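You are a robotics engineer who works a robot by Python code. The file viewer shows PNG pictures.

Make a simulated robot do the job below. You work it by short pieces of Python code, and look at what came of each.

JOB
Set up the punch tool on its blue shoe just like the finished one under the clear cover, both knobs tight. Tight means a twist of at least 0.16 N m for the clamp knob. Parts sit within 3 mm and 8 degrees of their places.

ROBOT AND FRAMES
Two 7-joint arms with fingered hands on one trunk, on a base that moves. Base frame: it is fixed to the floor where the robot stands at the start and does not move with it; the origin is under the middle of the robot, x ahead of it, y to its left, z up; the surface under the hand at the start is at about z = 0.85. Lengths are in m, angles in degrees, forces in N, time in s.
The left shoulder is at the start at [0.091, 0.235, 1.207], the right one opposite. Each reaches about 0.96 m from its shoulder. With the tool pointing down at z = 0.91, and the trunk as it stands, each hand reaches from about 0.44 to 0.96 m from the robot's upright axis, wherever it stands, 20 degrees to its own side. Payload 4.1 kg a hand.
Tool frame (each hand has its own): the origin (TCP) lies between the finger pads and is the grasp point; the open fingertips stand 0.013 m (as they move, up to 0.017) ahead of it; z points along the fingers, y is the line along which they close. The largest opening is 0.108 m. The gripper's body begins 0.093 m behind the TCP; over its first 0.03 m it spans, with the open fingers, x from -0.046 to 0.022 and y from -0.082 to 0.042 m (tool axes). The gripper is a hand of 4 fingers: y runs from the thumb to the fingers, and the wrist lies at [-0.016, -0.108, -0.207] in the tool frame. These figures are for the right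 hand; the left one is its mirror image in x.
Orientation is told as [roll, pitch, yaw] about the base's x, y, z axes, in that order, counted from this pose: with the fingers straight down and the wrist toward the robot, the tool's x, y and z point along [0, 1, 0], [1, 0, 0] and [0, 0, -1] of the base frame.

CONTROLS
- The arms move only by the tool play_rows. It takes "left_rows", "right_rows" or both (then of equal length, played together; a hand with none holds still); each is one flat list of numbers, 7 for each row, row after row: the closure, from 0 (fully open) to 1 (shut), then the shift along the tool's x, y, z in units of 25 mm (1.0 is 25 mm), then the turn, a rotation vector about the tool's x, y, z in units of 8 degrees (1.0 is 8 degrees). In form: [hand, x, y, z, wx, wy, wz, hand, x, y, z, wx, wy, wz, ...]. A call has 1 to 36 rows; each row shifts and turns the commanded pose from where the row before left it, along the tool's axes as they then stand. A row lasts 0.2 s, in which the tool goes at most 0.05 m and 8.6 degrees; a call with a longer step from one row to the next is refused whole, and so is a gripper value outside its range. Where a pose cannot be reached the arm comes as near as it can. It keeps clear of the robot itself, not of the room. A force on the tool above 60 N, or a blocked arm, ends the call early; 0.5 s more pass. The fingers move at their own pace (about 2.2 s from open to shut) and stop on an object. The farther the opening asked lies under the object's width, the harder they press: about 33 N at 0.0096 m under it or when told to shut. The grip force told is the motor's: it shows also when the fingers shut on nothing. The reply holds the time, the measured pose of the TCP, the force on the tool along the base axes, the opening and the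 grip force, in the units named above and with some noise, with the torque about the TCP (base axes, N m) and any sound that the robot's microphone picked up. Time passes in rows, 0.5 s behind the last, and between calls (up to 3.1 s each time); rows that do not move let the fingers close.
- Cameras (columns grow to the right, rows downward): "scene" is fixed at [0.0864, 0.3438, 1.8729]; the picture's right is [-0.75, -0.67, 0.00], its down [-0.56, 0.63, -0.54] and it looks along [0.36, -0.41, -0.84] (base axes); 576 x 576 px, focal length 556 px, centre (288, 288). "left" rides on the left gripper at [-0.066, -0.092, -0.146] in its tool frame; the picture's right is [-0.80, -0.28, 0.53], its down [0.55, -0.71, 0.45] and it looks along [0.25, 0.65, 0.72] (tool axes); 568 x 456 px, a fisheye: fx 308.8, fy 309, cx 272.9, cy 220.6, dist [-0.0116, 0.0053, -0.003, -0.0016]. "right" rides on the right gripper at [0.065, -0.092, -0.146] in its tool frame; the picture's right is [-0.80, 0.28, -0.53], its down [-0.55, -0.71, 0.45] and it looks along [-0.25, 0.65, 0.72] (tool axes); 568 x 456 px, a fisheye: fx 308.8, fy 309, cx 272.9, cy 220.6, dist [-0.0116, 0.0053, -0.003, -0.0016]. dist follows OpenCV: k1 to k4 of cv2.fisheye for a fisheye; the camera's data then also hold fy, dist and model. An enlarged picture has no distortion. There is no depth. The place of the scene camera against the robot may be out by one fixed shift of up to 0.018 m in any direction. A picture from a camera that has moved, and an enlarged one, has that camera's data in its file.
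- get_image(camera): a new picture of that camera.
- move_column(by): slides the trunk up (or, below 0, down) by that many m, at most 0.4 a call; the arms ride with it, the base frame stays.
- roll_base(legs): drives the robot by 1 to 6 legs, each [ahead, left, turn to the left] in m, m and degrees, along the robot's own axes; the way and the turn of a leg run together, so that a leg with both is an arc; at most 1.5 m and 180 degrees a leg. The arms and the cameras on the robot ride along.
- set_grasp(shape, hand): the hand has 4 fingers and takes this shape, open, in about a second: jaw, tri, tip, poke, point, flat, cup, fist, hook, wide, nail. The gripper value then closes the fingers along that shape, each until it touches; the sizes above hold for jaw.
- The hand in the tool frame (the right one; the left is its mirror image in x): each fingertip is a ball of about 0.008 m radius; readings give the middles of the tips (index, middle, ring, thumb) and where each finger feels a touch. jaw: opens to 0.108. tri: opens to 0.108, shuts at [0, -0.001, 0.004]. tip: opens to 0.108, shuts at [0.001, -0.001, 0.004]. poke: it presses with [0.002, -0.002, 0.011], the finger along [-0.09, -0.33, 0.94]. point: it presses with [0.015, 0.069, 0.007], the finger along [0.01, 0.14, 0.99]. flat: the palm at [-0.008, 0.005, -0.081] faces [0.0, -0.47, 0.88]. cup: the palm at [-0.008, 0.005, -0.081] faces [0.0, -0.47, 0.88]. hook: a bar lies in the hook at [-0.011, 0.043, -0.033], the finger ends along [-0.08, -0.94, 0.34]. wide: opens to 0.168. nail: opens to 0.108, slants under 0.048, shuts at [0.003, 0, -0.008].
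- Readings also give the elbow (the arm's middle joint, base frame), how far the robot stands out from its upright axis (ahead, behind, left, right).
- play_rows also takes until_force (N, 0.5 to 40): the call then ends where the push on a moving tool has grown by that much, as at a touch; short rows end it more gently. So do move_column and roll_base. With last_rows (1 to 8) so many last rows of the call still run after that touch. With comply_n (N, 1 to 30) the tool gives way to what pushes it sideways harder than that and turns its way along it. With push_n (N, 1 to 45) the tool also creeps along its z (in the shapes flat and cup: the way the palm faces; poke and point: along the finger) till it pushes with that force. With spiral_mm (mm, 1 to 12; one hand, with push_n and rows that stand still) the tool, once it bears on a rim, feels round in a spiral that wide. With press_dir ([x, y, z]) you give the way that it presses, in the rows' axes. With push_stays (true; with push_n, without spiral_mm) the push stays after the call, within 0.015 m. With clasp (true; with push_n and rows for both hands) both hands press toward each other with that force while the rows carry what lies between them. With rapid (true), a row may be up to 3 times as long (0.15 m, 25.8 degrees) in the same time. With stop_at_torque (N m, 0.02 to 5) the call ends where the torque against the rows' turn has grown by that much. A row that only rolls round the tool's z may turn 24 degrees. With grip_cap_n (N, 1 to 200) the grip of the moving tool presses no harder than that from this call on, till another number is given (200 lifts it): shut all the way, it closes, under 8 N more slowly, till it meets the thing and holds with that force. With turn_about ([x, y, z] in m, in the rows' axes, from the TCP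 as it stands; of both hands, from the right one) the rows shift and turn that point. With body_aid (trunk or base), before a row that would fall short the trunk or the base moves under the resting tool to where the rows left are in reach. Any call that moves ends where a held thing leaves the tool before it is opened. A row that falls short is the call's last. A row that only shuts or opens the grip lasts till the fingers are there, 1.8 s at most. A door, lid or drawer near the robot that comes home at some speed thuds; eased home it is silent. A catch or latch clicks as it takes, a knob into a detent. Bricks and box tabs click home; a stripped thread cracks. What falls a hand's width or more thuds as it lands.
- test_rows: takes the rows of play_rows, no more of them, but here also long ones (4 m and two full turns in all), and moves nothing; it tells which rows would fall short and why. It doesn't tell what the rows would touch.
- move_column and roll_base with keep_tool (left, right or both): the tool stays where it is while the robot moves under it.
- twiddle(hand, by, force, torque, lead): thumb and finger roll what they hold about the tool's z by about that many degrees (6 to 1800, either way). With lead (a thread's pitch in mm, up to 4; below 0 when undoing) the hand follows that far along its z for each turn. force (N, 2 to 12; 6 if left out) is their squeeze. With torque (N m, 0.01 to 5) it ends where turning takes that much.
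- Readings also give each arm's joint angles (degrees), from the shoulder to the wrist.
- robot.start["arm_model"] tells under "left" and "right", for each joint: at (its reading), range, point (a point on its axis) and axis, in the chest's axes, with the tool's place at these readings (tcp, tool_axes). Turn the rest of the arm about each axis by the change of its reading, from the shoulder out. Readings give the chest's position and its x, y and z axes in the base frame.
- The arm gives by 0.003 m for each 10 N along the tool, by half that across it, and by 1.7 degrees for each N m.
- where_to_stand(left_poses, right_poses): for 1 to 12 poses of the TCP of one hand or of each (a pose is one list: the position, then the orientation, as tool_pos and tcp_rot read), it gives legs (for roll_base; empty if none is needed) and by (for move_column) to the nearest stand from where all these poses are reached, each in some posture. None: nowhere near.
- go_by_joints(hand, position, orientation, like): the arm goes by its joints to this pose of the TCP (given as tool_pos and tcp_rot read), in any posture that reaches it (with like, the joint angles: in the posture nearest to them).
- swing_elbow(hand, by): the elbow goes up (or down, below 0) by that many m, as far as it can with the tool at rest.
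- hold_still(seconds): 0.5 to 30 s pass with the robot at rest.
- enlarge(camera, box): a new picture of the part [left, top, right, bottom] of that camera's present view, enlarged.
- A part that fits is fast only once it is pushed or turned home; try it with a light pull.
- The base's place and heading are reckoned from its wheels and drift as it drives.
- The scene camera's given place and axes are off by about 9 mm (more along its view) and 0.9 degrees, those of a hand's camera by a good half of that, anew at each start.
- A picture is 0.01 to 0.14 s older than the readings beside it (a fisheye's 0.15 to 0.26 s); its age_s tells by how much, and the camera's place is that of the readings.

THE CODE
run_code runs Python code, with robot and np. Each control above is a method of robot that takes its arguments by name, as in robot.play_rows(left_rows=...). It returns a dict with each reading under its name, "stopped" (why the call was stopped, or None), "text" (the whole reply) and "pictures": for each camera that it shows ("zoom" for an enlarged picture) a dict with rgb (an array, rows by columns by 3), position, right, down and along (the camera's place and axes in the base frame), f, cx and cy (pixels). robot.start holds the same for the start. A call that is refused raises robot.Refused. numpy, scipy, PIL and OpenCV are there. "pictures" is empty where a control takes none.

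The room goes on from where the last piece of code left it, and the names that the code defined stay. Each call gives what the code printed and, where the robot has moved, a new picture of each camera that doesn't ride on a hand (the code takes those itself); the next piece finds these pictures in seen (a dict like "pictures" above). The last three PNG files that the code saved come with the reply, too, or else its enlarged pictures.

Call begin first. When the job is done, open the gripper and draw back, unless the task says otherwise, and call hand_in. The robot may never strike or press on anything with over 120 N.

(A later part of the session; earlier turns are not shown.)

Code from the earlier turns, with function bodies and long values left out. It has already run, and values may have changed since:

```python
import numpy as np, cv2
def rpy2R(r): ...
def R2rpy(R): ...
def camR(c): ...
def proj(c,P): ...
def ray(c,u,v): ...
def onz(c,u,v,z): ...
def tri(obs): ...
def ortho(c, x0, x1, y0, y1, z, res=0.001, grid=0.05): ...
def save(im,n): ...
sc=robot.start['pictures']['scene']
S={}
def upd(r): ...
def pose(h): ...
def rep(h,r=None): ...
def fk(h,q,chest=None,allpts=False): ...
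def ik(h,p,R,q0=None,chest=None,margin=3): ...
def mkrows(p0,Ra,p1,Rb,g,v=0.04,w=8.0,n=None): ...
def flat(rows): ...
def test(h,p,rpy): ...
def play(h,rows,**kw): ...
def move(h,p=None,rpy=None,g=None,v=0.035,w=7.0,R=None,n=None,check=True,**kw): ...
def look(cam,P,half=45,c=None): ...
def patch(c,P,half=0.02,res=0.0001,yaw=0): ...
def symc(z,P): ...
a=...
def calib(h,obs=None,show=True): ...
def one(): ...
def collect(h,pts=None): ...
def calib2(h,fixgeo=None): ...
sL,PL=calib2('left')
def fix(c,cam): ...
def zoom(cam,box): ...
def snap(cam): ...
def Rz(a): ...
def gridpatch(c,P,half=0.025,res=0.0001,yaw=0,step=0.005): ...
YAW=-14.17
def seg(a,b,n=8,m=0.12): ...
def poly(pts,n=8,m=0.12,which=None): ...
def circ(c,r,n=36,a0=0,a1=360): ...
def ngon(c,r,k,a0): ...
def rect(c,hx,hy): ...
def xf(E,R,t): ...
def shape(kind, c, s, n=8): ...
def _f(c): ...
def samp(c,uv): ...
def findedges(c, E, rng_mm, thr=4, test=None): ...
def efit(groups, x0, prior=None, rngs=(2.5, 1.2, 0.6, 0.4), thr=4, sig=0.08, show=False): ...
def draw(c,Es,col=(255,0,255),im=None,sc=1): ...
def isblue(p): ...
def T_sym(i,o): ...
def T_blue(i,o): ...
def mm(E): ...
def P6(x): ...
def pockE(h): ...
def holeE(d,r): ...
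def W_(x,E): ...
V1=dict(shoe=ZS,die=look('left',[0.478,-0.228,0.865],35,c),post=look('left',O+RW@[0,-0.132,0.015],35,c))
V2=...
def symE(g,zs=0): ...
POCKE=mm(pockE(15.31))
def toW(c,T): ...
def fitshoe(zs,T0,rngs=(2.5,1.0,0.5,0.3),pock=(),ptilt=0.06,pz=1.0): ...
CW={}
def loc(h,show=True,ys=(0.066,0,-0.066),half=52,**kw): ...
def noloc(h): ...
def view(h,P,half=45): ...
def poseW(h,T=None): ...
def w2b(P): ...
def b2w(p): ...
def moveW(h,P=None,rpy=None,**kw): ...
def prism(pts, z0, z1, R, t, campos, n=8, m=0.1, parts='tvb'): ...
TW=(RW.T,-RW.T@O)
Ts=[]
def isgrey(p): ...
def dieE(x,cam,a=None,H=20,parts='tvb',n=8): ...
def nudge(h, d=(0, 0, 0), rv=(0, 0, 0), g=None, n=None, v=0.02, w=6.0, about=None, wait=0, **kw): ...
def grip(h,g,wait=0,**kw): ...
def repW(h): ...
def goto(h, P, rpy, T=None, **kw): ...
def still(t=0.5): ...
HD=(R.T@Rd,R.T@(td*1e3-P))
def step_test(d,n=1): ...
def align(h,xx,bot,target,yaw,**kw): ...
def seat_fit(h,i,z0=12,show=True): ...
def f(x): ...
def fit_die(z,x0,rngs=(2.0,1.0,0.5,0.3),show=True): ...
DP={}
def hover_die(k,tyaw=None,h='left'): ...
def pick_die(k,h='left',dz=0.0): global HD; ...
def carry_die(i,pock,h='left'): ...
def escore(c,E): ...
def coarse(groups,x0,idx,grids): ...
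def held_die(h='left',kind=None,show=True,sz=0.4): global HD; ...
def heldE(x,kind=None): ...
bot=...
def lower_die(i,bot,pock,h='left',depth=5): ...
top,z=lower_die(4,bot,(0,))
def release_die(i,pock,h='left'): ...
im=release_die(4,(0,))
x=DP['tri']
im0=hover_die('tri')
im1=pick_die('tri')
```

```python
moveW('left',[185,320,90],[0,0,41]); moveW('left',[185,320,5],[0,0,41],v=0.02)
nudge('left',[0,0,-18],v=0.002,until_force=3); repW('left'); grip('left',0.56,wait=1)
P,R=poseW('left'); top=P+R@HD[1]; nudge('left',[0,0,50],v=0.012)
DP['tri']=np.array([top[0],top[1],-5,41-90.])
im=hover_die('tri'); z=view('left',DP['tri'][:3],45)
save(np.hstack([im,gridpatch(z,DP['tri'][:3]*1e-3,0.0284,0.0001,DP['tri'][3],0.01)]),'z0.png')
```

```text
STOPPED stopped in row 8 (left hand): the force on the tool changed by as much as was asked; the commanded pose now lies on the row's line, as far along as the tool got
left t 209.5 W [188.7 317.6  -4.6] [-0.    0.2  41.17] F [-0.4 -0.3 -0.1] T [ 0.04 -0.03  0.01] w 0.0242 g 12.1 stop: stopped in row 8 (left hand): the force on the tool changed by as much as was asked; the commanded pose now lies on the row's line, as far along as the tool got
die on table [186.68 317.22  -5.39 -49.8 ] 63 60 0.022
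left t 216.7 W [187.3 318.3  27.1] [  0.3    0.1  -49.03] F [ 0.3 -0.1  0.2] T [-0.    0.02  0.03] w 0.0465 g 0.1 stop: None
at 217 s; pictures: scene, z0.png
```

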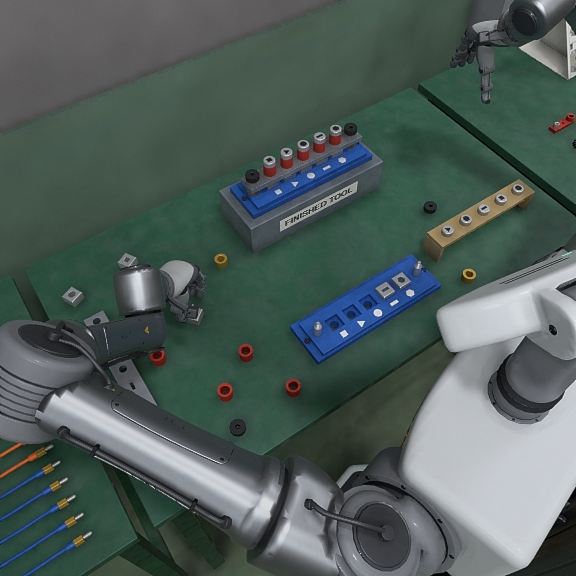

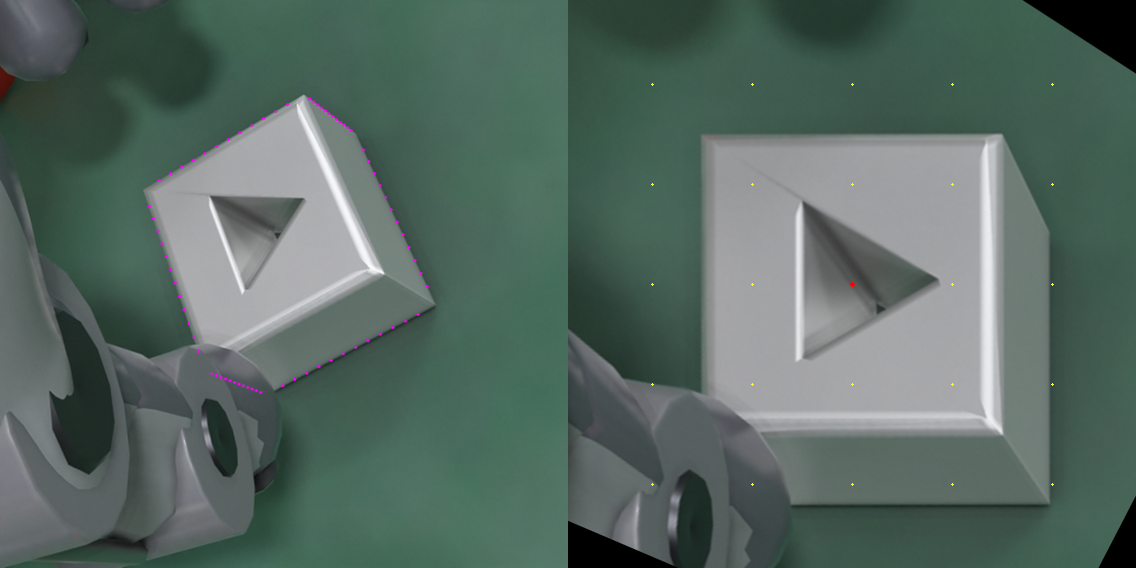

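```python
def pick_die(k,h='left',dz=0.5):
    global HD
    x=DP[k]; T=lambda x: np.array([x[0],x[1],x[2]+dz])+Rz(x[3])@[1,0.5,0]
    goto(h,T(x)+[0,0,12],[0,0,x[3]],wait=1)
    goto(h,T(x),[0,0,x[3]],until_force=5,v=0.004)
    for it in range(3):
        still(); noloc(h); z=view(h,x[:3]-[0,0,8],55); x,im=fit_die(z,x,rngs=(3,1.5,0.7,0.3),show=False)
        P,R=poseW(h); e=T(x)-P; print('err',np.round(e,1))
        if np.abs(e[:2]).max()<2.2 and abs(e[2])<1.5 or it==2: break
        nudge(h,e*0.5)
    grip(h,0.85,wait=2,grip_cap_n=12); still(); noloc(h); z=view(h,x[:3]-[0,0,8],55); x,im=fit_die(z,x); repW(h); print(S[h+'_touch'])
    P,R=poseW(h); HD=(R.T@Rz(x[3]),R.T@(x[:3]-P)); print('die in tool',HD[1])
    nudge(h,[0,0,24],v=0.008); nudge(h,[0,0,86]); repW(h); return im
def carry_die(i,pock,h='left'):
    Y=88-44*i; off=rpy2R([0,0,0])@HD[1]
    moveW(h,[-off[0],Y-off[1],100],[0,0,0]); moveW(h,[-off[0],Y-off[1],48],[0,0,0],v=0.02); still(); loc(h,pock=pock); repW(h)
    xx,bot,z=held_die(h)
    align(h,xx,bot,[0,Y,4],0,v=0.005); still(); loc(h,pock=pock); repW(h)
    xx,bot,z=held_die(h); return xx,bot,draw(z,heldE(xx))
KIND='tri'
im0=pick_die('tri'); xx,bot,im=carry_die(1,(2,)); save(np.hstack([im0,im]),'z0.png')
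```

```text
err [-0.   0.8  0.6]
die on table [185.77 316.72  -4.73 -50.98] 57 52 0.018
left t 222.6 W [186.6 317.2  -3.9] [  0.1    0.1  -49.83] F [ 0.5 -0.1  0.2] T [ 0.02  0.   -0.01] w 0.0239 g 12.0 stop: None
[[-0.0105, 0.0131, 0.0038], [0.0092, 0.0139, 0.0043], None, [0.0009, -0.0168, 0.0033]]
die in tool [-0.9233 -0.1961  0.8486]
left t 225.2 W [187.4 315.8 107.6] [  0.2    0.   -49.83] F [ 0.2  0.8 -1.5] T [-0.02  0.   -0.03] w 0.0234 g 11.7 stop: None
loc left [ 1.32 -0.29 -0.82 -0.02  0.1   0.03] n 213 213 med 0.013 sdz 0.04
left t 229.5 W [ 0.1 44.5 48.6] [ 0.22 -0.2   0.04] F [-0.3  0.4 -0.4] T [ 0.01  0.01 -0.03] w 0.0231 g 12.2 stop: None
die [-0.48 43.17 46.94  1.7   0.36 -0.69] shift [-0.38 -0.42 -0.76  1.57  0.67  0.42] bottom [-0.6  43.76 27.35] 65 64 sd [0.1  0.07 0.13 0.22 0.41 0.08]
loc left [ 1.28 -0.55 -0.82  0.02  0.02 -0.01] n 202 202 med 0.015 sdz 0.03
left t 231.5 W [ 0.6 44.9 26.8] [-1.42 -0.72  0.48] F [-1.   0.7 -1.8] T [-0.01  0.03 -0.01] w 0.0232 g 11.6 stop: None
die [-0.32 42.82 25.4   0.07 -0.2  -0.39] shift [-0.33 -0.69  0.16  0.01 -0.02 -0.12] bottom [-0.25 42.84  5.8 ] 65 64 sd [0.1  0.07 0.13 0.22 0.4  0.08]
at 232 s; pictures: scene, z0.png
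```

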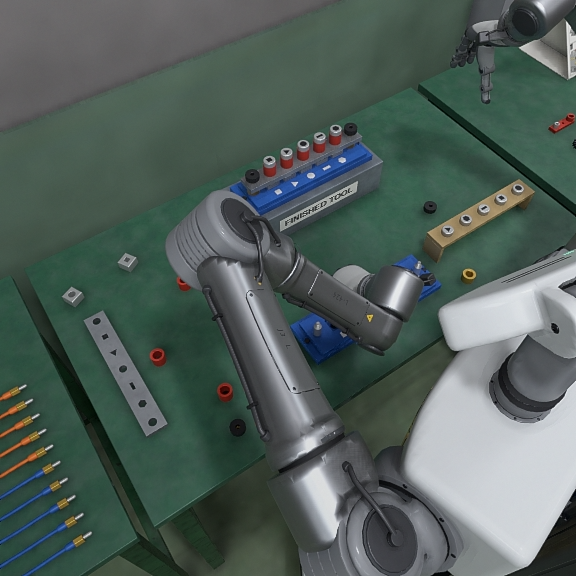

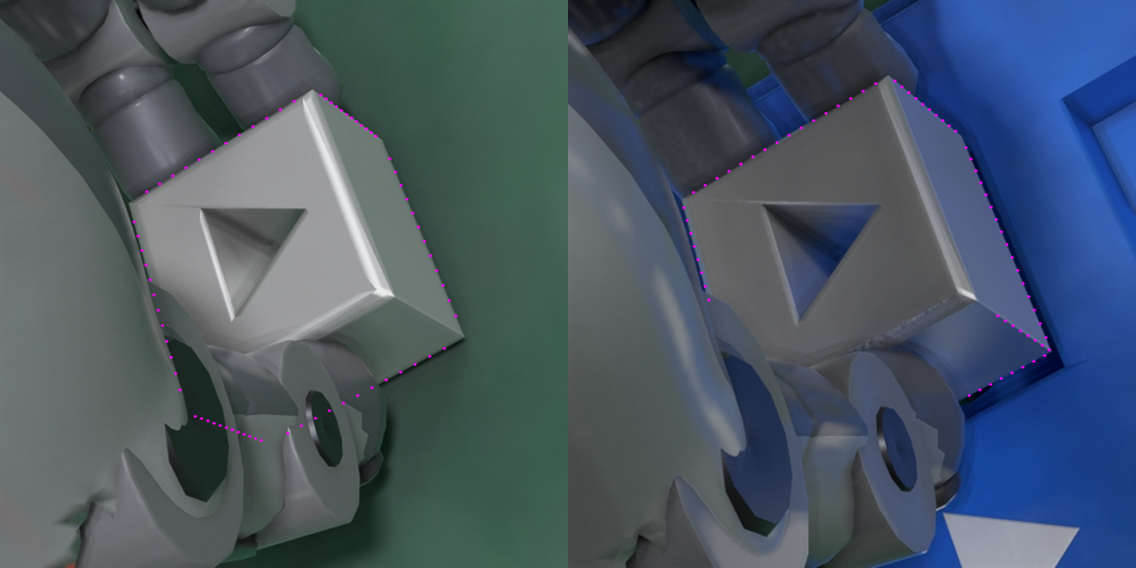

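```python
top,z=lower_die(1,bot,(2,)); save(draw(z,POCKE),'z0.png')
```

```text
loc left [ 0.11 -0.32 -0.18  0.01  0.07 -0.03] n 189 189 med 0.013 sdz 0.03
left t 235.0 W [ 1.1 46.2 15.5] [-1.51 -0.77  0.5 ] F [ 0.9 -0.5 -0.5] T [0.   0.   0.03] w 0.0224 g 11.5 stop: None
top by hand [ 0.2 44.1 14.1]
at 235 s; pictures: scene, z0.png
```

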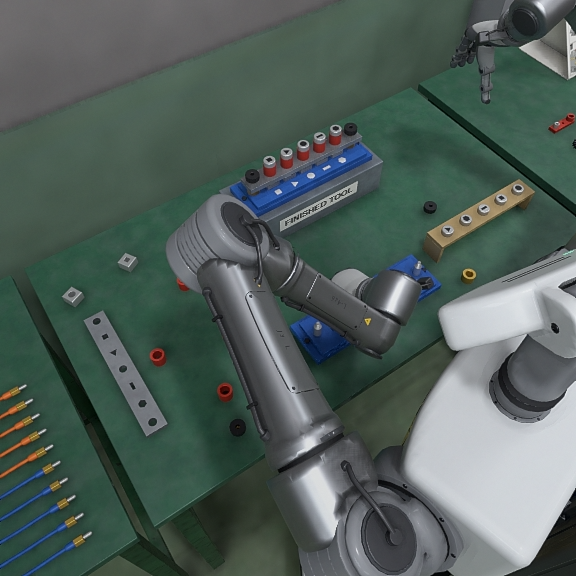

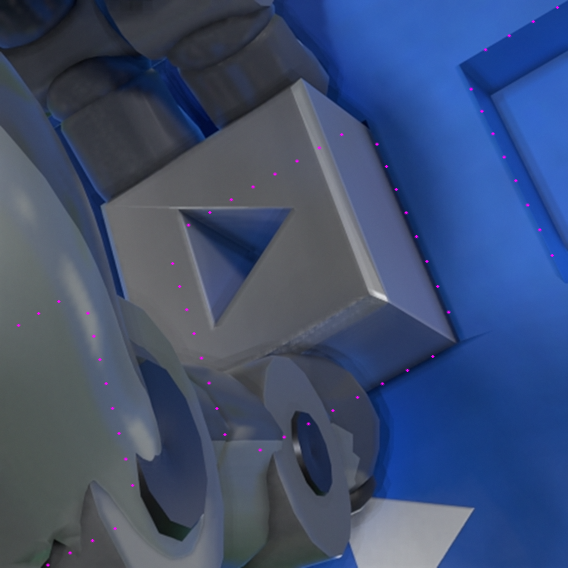

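```python
im0=release_die(1,(2,))
a0=toW(fix(a,'left'),TW) if isinstance(a,dict) else None
sc0=toW(fix(sc,'scene'),TW)
print('wall',[np.round(onz(sc0,u,v,-0.025)*1e3) for u,v in((30,268),(150,218),(410,90))])
moveW('left',[250,350,110],[0,0,30])
im1=hover_die('sq'); save(np.hstack([im0,im1]),'z0.png')
```

```text
loc left [ 0.63 -0.03 -0.62  0.06  0.06  0.01] n 211 211 med 0.011 sdz 0.04
seat 1 [-0.27 43.9  11.27 -0.21] 74 69
wall [array([497., 560., -25.]), array([478., 272., -25.]), array([ 491., -554.,  -25.])]
die on table [392.71 372.67  -5.24  30.02] 60 60 0.027
left t 244.7 W [392.3 373.2  30.5] [-0.1   0.1  30.37] F [-0.4  0.7  0.3] T [ 0.02  0.   -0.02] w 0.0463 g 0.1 stop: None
at 245 s; pictures: scene, z0.png
```

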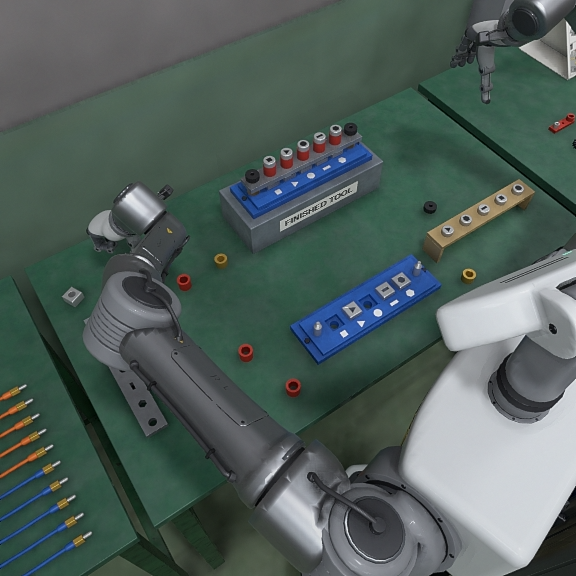

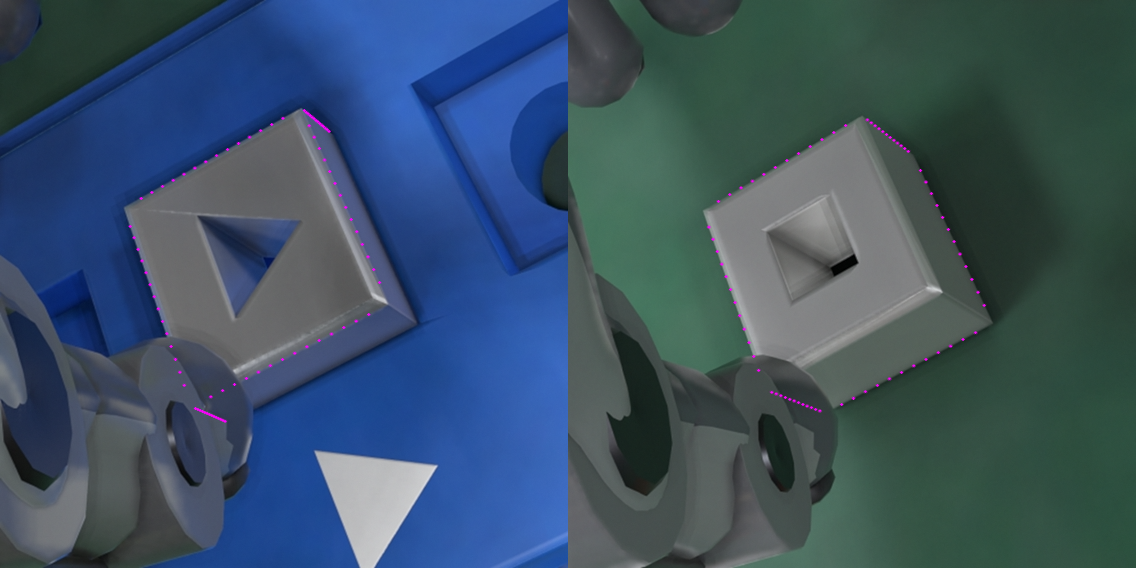

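```python
KIND='sq'
im0=pick_die('sq'); moveW('left',[200,250,110],[0,0,10]); xx,bot,im=carry_die(0,(2,)); save(np.hstack([im0,im]),'z0.png')
```

```text
err [-0.2  0.1 -0.5]
die on table [394.4  373.68  -5.57  30.26] 55 51 0.031
left t 249.3 W [394.4 373.8  -3.3] [-0.1  -0.4  29.77] F [-0.5 -0.4 -0.1] T [ 0.04 -0.01  0.01] w 0.0235 g 11.7 stop: None
[[-0.0089, 0.0144, 0.0044], [0.0103, 0.0134, 0.0048], None, [0.0013, -0.016, 0.0027]]
die in tool [-0.072  -0.0294  2.2864]
left t 251.9 W [394.7 374.1 105.2] [-0.1  -0.3  29.77] F [ 1.2  0.3 -0.9] T [-0.02 -0.01 -0.01] w 0.0236 g 13.2 stop: None
loc left [-0.65 -0.04 -0.49  0.01  0.09  0.07] n 217 217 med 0.011 sdz 0.04
left t 257.7 W [ 1.6 85.6 48.8] [-0.11  0.01 -0.4 ] F [ 0.2  1.3 -1. ] T [ 0.01  0.03 -0.02] w 0.0236 g 12.1 stop: None
die [-0.08 85.85 46.8  -0.41  0.   -0.65] shift [-1.67  0.31  0.28 -0.41 -0.41 -0.75] bottom [-0.08 85.71 27.2 ] 66 63 sd [0.1  0.07 0.13 0.23 0.38 0.08]
loc left [ 1.12 -0.74  0.31 -0.03 -0.01 -0.03] n 204 204 med 0.012 sdz 0.03
left t 259.7 W [-0.2 85.7 25.4] [0.63 0.01 0.6 ] F [ 1.   0.1 -0.9] T [0.   0.03 0.03] w 0.0236 g 11.8 stop: None
die [-0.11 85.38 23.79  0.22 -0.2   0.09] shift [ 1.75 -0.55  0.43 -0.1  -0.21 -0.25] bottom [-0.05 85.45  4.19] 66 65 sd [0.1  0.07 0.14 0.22 0.37 0.08]
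at 260 s; pictures: scene, z0.png
```

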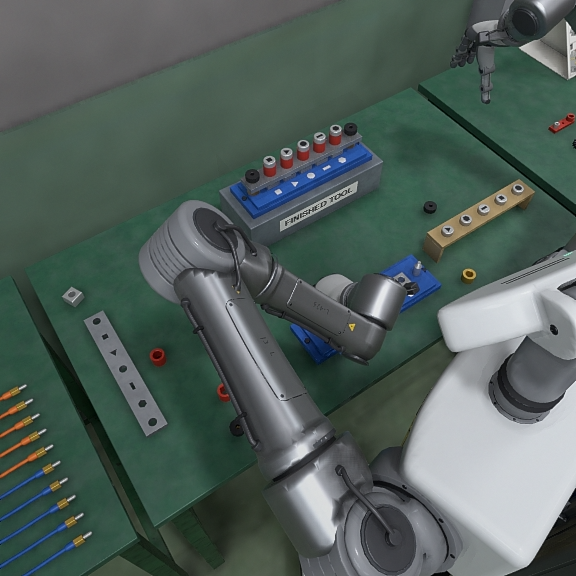

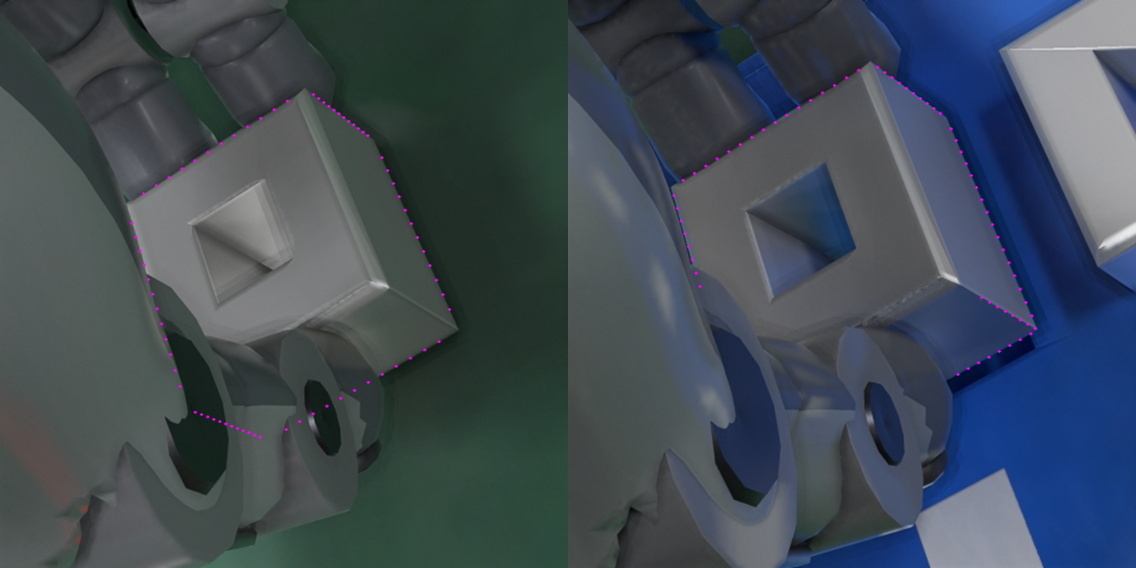

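```python
def refine_die(i,bot,pock,h='left',tol=0.9):
    Y=88-44*i
    for it in range(5):
        e=np.array([-bot[0],Y-bot[1]])
        if np.abs(e).max()<tol: break
        nudge(h,[*(e*0.7),(3.5-bot[2])*0.5]); still(); loc(h,pock=pock,show=False); xx,bot,z=held_die(h)
    return bot
bot=refine_die(0,bot,(2,)); top,z=lower_die(0,bot,(2,)); save(draw(z,POCKE),'z0.png')
```

```text
die [ 0.   86.73 23.55  0.24 -0.22  0.12] shift [-0.62  1.13  0.9   0.11  0.    0.09] bottom [ 0.08 86.81  3.95] 66 64 sd [0.11 0.07 0.15 0.22 0.37 0.08]
die [ 0.02 87.89 23.81  0.13  0.12  0.18] shift [-0.82 -0.66 -1.3  -0.18  0.42 -0.03] bottom [-0.02 87.93  4.21] 64 62 sd [0.09 0.07 0.13 0.24 0.39 0.08]
loc left [-0.23  0.47 -0.39 -0.02  0.09  0.02] n 189 189 med 0.013 sdz 0.04
left t 264.6 W [ 2.2 88.  17.1] [ 0.62 -0.09  0.55] F [-0.1  0.3 -1.4] T [ 0.02 -0.    0.01] w 0.0236 g 12.4 stop: None
top by hand [ 0.8 88.2 15.2]
at 265 s; pictures: scene, z0.png
```

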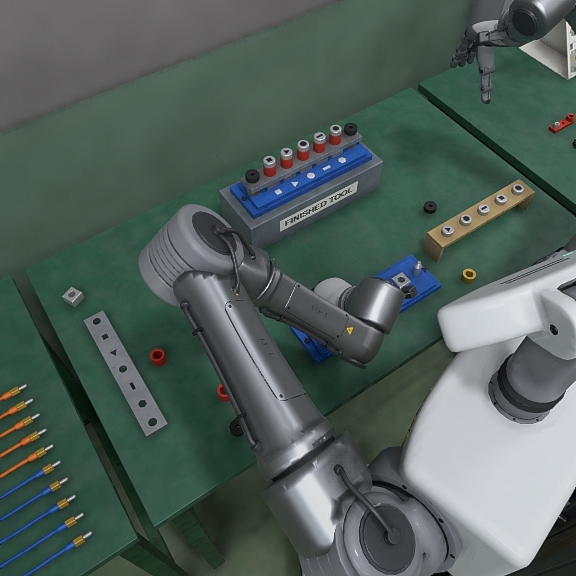

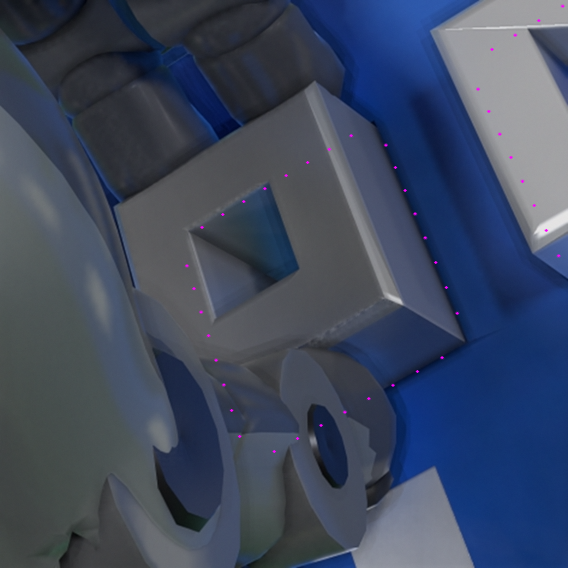

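```python
im0=release_die(0,(2,))
moveW('left',[250,400,110],[0,0,20]); moveW('left',[360,515,60],[0,0,20]); still(); noloc('left')
P=np.array([371,508,-5.]); z=view('left',P,50)
save(np.hstack([im0,gridpatch(z,P*1e-3,0.0284,0.0001,0,0.01)]),'z0.png')
```

```text
loc left [ 0.3   1.06 -0.57  0.04  0.05  0.03] n 217 217 med 0.01 sdz 0.04
seat 0 [-0.55 87.95 11.63  0.14] 70 67
at 274 s; pictures: scene, z0.png
```

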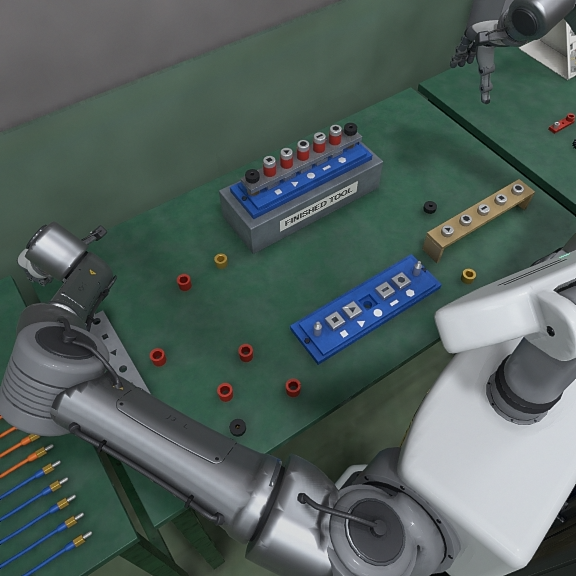

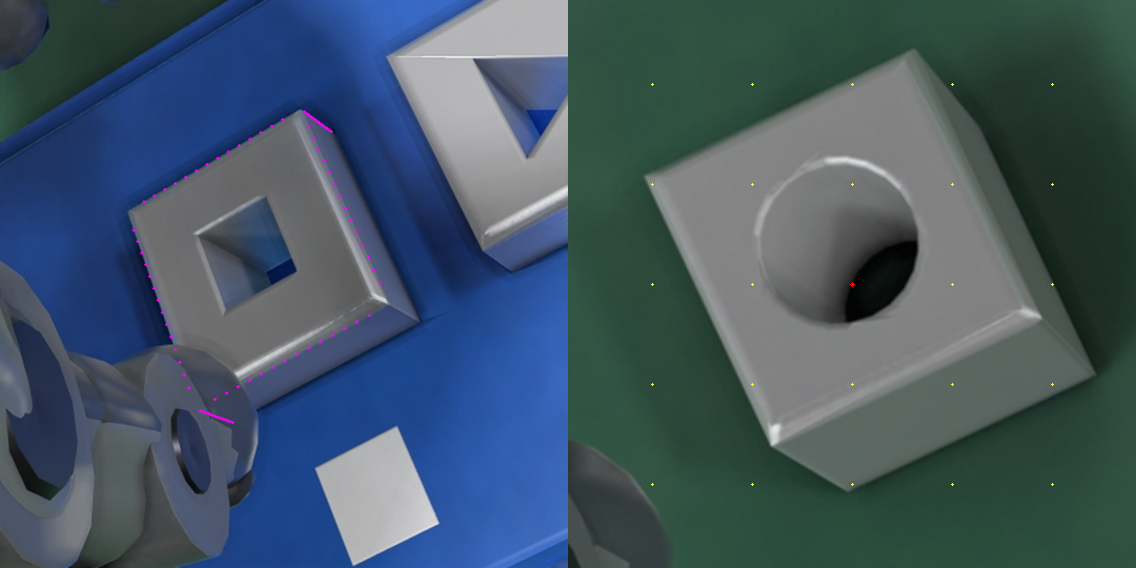

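```python
DP['rnd'],_=fit_die(z,[371+3.6,508+0.9,-5,25.3])
KIND='rnd'
hover_die('rnd'); im0=pick_die('rnd'); moveW('left',[200,250,110],[0,0,10]); xx,bot,im=carry_die(2,()); bot=refine_die(2,bot,()); save(np.hstack([im0,im]),'z0.png')
```

```text
die on table [374.93 509.23  -5.79  25.14] 72 69 0.017
die on table [375.7  510.09  -5.69  25.24] 60 56 0.028
left t 275.2 W [374.7 512.5  29.6] [ 0.2   0.2  24.97] F [ 0.3 -0.4  0.4] T [-0.02 -0.    0.04] w 0.045 g 0.0 stop: None
err [-0.5  1.7 -1. ]
die on table [376.6  511.2   -4.88  24.65] 53 38 0.016
left t 279.7 W [376.7 510.9  -4.3] [-0.2   0.1  25.47] F [-0.8 -0.9  0.1] T [-0.01  0.01  0.  ] w 0.0267 g 12.4 stop: None
[[-0.0085, 0.0151, 0.0037], [0.0102, 0.0154, 0.0045], None, [0.001, -0.015, 0.0029]]
die in tool [0.3137 0.0817 0.5978]
left t 282.5 W [375.5 510.2 104.2] [-0.2   0.2  25.47] F [ 0.2 -0.8 -1.6] T [-0.01 -0.   -0.02] w 0.0267 g 11.9 stop: None
loc left [0.12 0.37 0.31 0.05 0.02 0.04] n 189 189 med 0.013 sdz 0.05
left t 290.4 W [ 2.  -0.8 47.9] [-0.05 -0.12  0.03] F [-0.5 -0.2 -0.8] T [-0.02 -0.01 -0.03] w 0.0271 g 11.8 stop: None
die [ 1.69 -1.64 47.28  1.1  -0.62 -1.21] shift [-0.41 -1.17 -0.03  0.95 -0.41 -0.41] bottom [ 1.91 -1.26 27.69] 66 63 sd [0.11 0.07 0.14 0.23 0.39 0.08]
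loc left [ 0.65 -0.28 -1.15  0.02  0.01  0.05] n 164 164 med 0.015 sdz 0.05
left t 292.4 W [-3.5  1.7 26.4] [-0.92  0.59  1.01] F [ 0.5  0.4 -0.5] T [0.04 0.02 0.01] w 0.0271 g 11.8 stop: None
die [-3.21 -0.51 23.62  0.18  0.59 -0.14] shift [ 0.62 -1.31 -2.13 -0.03  0.52  0.07] bottom [-3.41 -0.45  4.02] 66 55 sd [0.1  0.07 0.13 0.24 0.42 0.08]
die [ 0.26  0.67 22.09  0.2   0.42 -0.25] shift [ 0.01  1.94  1.03 -0.01 -0.17 -0.14] bottom [0.11 0.73 2.49] 66 57 sd [0.13 0.07 0.17 0.21 0.4  0.08]
at 294 s; pictures: scene, z0.png
```

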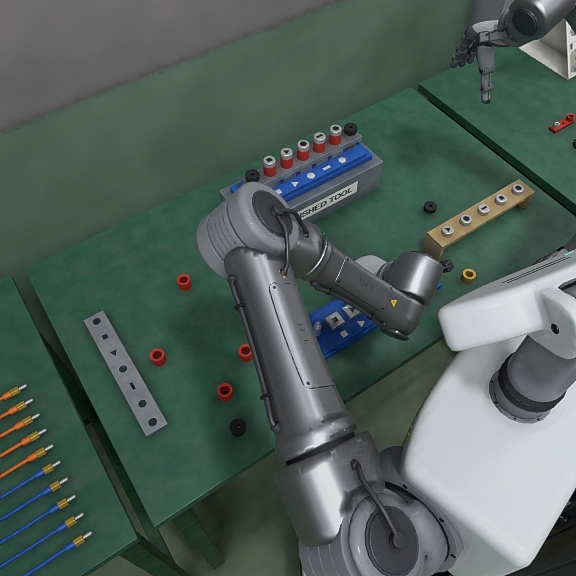

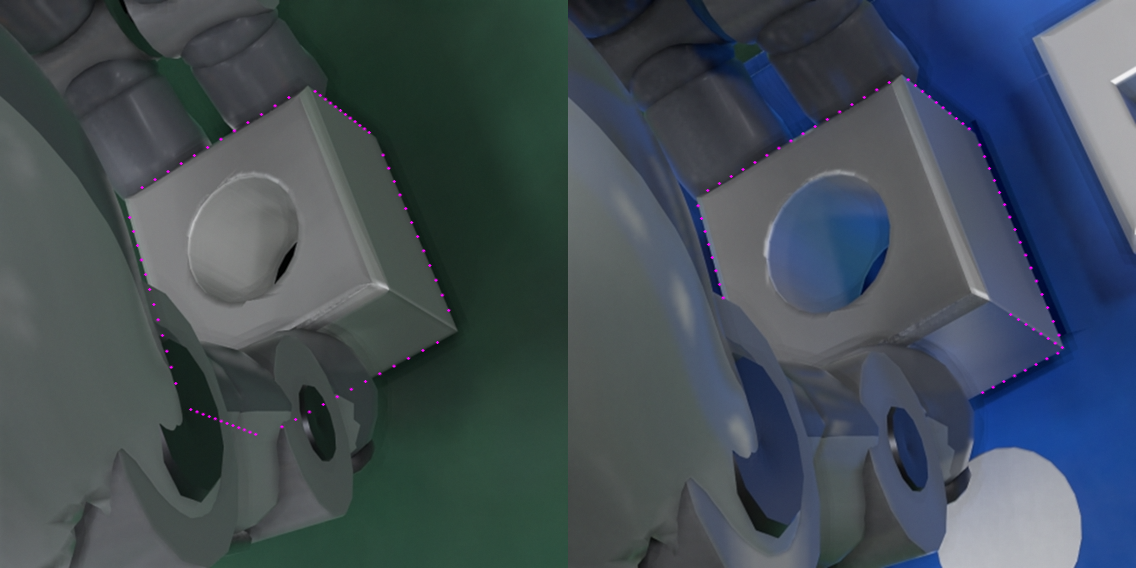

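```python
top,z=lower_die(2,bot,(),depth=6); save(draw(z,POCKE),'z0.png')
```

```text
loc left [ 0.62 -0.07 -0.14  0.06  0.   -0.09] n 163 163 med 0.013 sdz 0.05
left t 296.2 W [ 0.4  2.5 16.8] [-1.06  0.6   1.26] F [ 1.2 -0.3 -1. ] T [-0.02 -0.04  0.06] w 0.0263 g 12.1 stop: None
top by hand [ 0.7  2.3 15. ]
at 296 s; pictures: scene, z0.png
```

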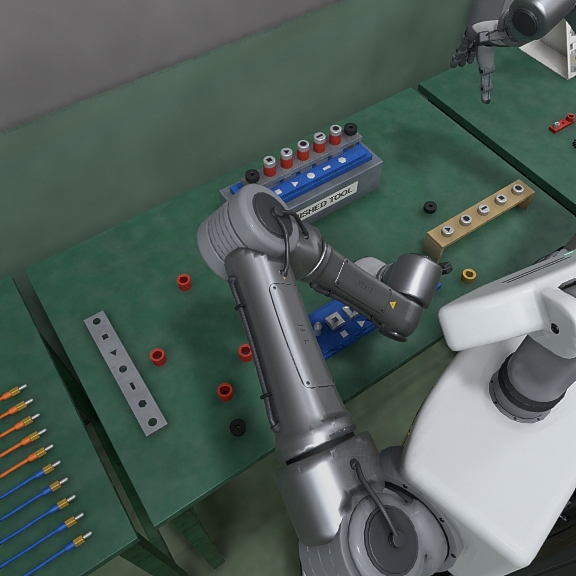

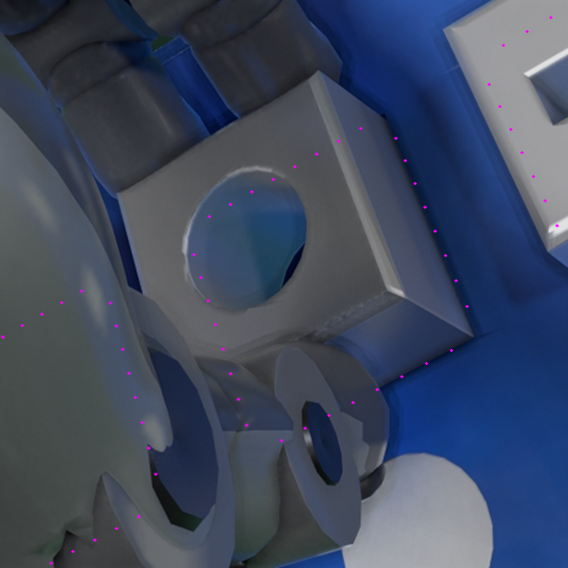

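```python
im0=release_die(2,())
moveW('left',[20,80,110],[0,0,-10]); still(); loc('left')
ims=[]
for i in range(5):
    xx,im=seat_fit('left',i); ims.append(cv2.resize(im,(340,340)))
save(np.hstack(ims),'z0.png'); save(CW['left']['rgb'],'h.png')
FO=b2w(PL[7])+[32.06,0,-0.43]; print(FO)
zf=[view('left',FO+[0,y,30],40) for y in(110,0,-110)]; save(np.hstack([z['rgb'] for z in zf if z]),'z1.png')
```

```text
loc left [0.22 0.7  0.79 0.03 0.01 0.05] n 183 183 med 0.01 sdz 0.05
seat 2 [-0.34 -0.14 11.49 -0.35] 71 69
loc left [ 0.92  1.05 -0.91  0.03  0.01  0.04] n 246 246 med 0.02 sdz 0.06
seat 0 [-0.27 88.15 10.98 -0.09] 84 82
seat 1 [-0.25 44.   11.15 -0.5 ] 84 82
seat 2 [-0.09 -0.09 10.64 -0.64] 84 76
seat 3 [ -0.26 -43.84  10.78  -0.05] 84 83
seat 4 [ -0.18 -88.    10.68  -0.06] 84 81
[329.9911 -59.9244  89.6621]
at 302 s; pictures: scene, z0.png, h.png, z1.png
```

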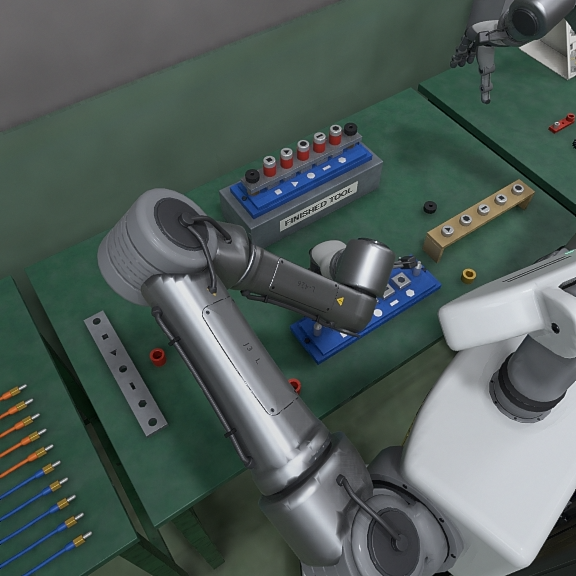

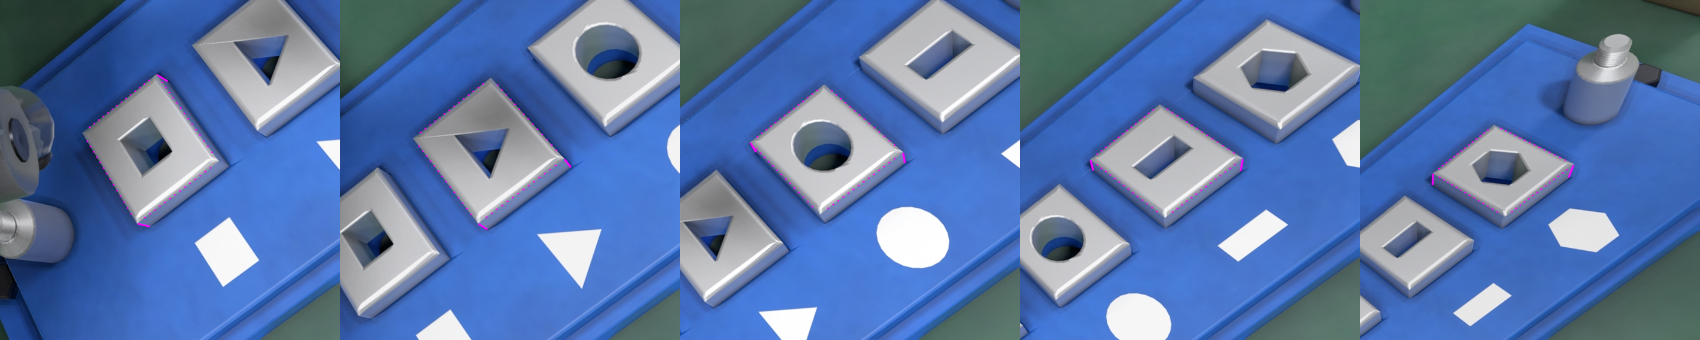

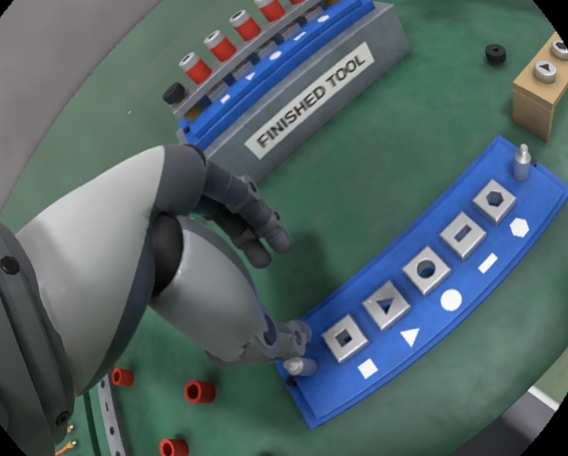

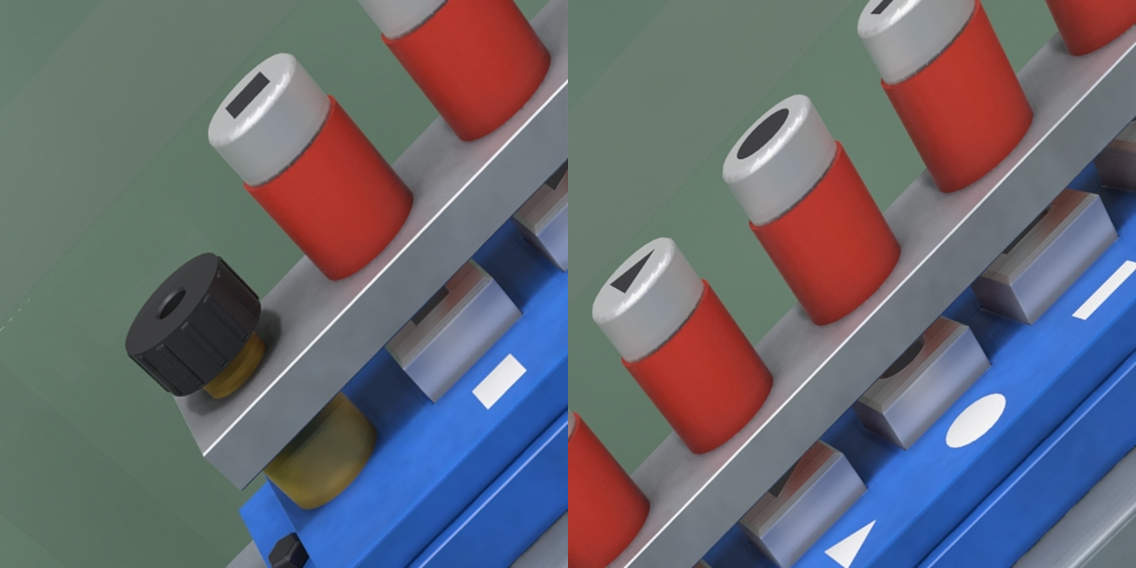

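```python
src10=r'''
def cylE(x,cam,r,H,ri=None,parts='tisb',n=36):
    # x: pose of the top centre (mm, deg)
    R,t=P6(x); cp=R.T@(cam['position']-t)*1e3; a=np.degrees(np.arctan2(cp[1],cp[0])); d=np.hypot(cp[0],cp[1]); b=np.degrees(np.arccos(min(0.99,r/d))) ; E=[]
    if 't' in parts: E.append(circ([0,0,0],r,n,a+b,a+360-b))
    if 'f' in parts: E.append(circ([0,0,0],r,n//2,a-b,a+b))
    if 'i' in parts and ri: E.append(circ([0,0,0],ri,n))
    if 'b' in parts: E.append(circ([0,0,-H],r,n//2,a-b,a+b))
    if 's' in parts:
        for sg in(1,-1):
            p=r*np.array([np.cos(np.radians(a+sg*b)),np.sin(np.radians(a+sg*b)),0]); q=p-[0,0,H]
            E.append(seg(q,p,10) if sg>0 else seg(p,q,10))
    return xf(mm(np.vstack(E)),R,t)
def isred(p): return (p[...,0]>1.6*p[...,1])&(p[...,0]>1.6*p[...,2])
def isbrass(p): return (p[...,0]>1.5*p[...,2])&(p[...,1]>1.25*p[...,2])&(p[...,0]>p[...,1])
'''
exec(src10)
SP=b2w([0.69,-0.10,0.87]); print(SP)
moveW('left',[200,240,110],[0,0,0]); moveW('left',[SP[0]-25,SP[1]+15,45],[0,0,0]); still(); noloc('left')
za=view('left',SP,45); save(np.hstack([za['rgb'],gridpatch(za,SP*1e-3,0.0284,0.0001,0,0.005)]),'z0.png'); save(CW['left']['rgb'],'h.png')
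```

```text
[273.9735 198.2367  -5.2811]
at 306 s; pictures: scene, z0.png, h.png
```

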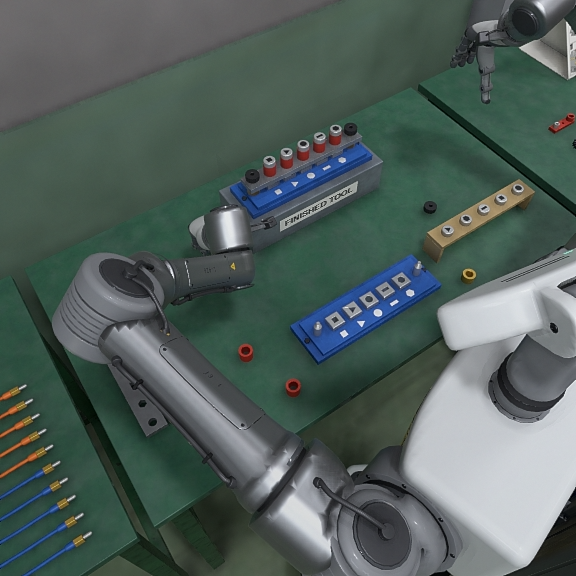

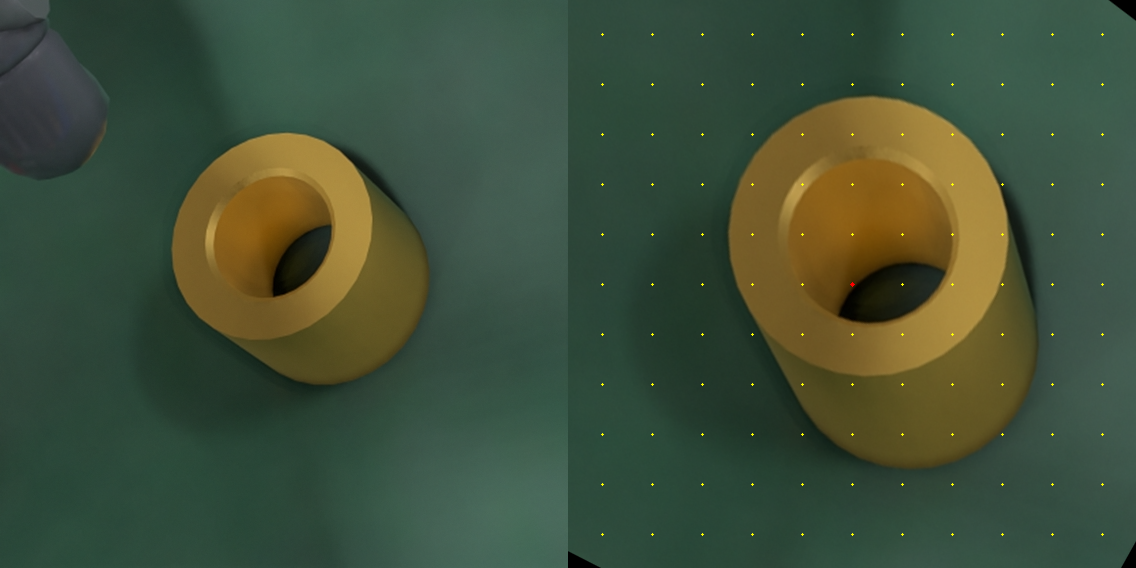

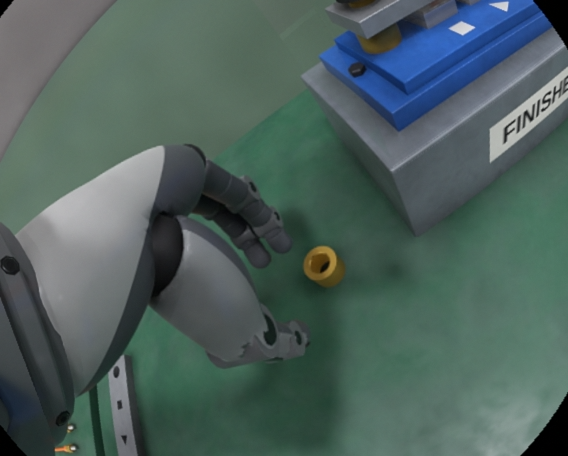

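```python
ZT=-25.0
f=lambda x: cylE([x[0],x[1],ZT+x[3],0,0,0],za,x[2],x[3],parts='tfsb')
xs,inf=efit([(za,f,None)],[SP[0]+4.5,SP[1]-1.7,14,21],rngs=(2,1,0.5,0.3),show=True)
im0=draw(za,f(xs))
# post profile from the two earlier views
p1,p2=toW(V1['post'],Ts[0]),toW(V2['post'],Ts[1])
gr=[]
for p_ in(p1,p2):
    gr+=[(p_,lambda x,p_=p_:cylE([x[0],x[1],x[3],0,0,0],p_,x[2],x[3],parts='fsb'),None),(p_,lambda x,p_=p_:mm(circ([x[0],x[1],x[4]],x[5])),None),(p_,lambda x,p_=p_:cylE([x[0],x[1],39,0,0,0],p_,x[6],6,parts='s'),None)]
xp,inf=efit(gr,[0,-132,7.9,27,41,3,4],rngs=(1.5,0.8,0.4,0.3),show=True)
save(np.hstack([im0]+[draw(p_,np.vstack([g[1](xp) for g in gr if g[0] is p_])) for p_ in(p1,p2)]),'z0.png')
```

```text
[278.6105 196.545   13.9446  19.9359] {'n': 92, 'inl': 92, 'med': 0.015304078095223852, 'sd': array([0.0348, 0.0178, 0.0127, 0.0692])}
[   0.0963 -132.3095    7.965    27.8151   40.3915    2.9809    3.9312] {'n': 221, 'inl': 190, 'med': 0.029029186508471257, 'sd': array([0.0256, 0.0446, 0.0121, 0.0647, 0.0557, 0.0127, 0.0136])}
at 306 s; pictures: z0.png
```

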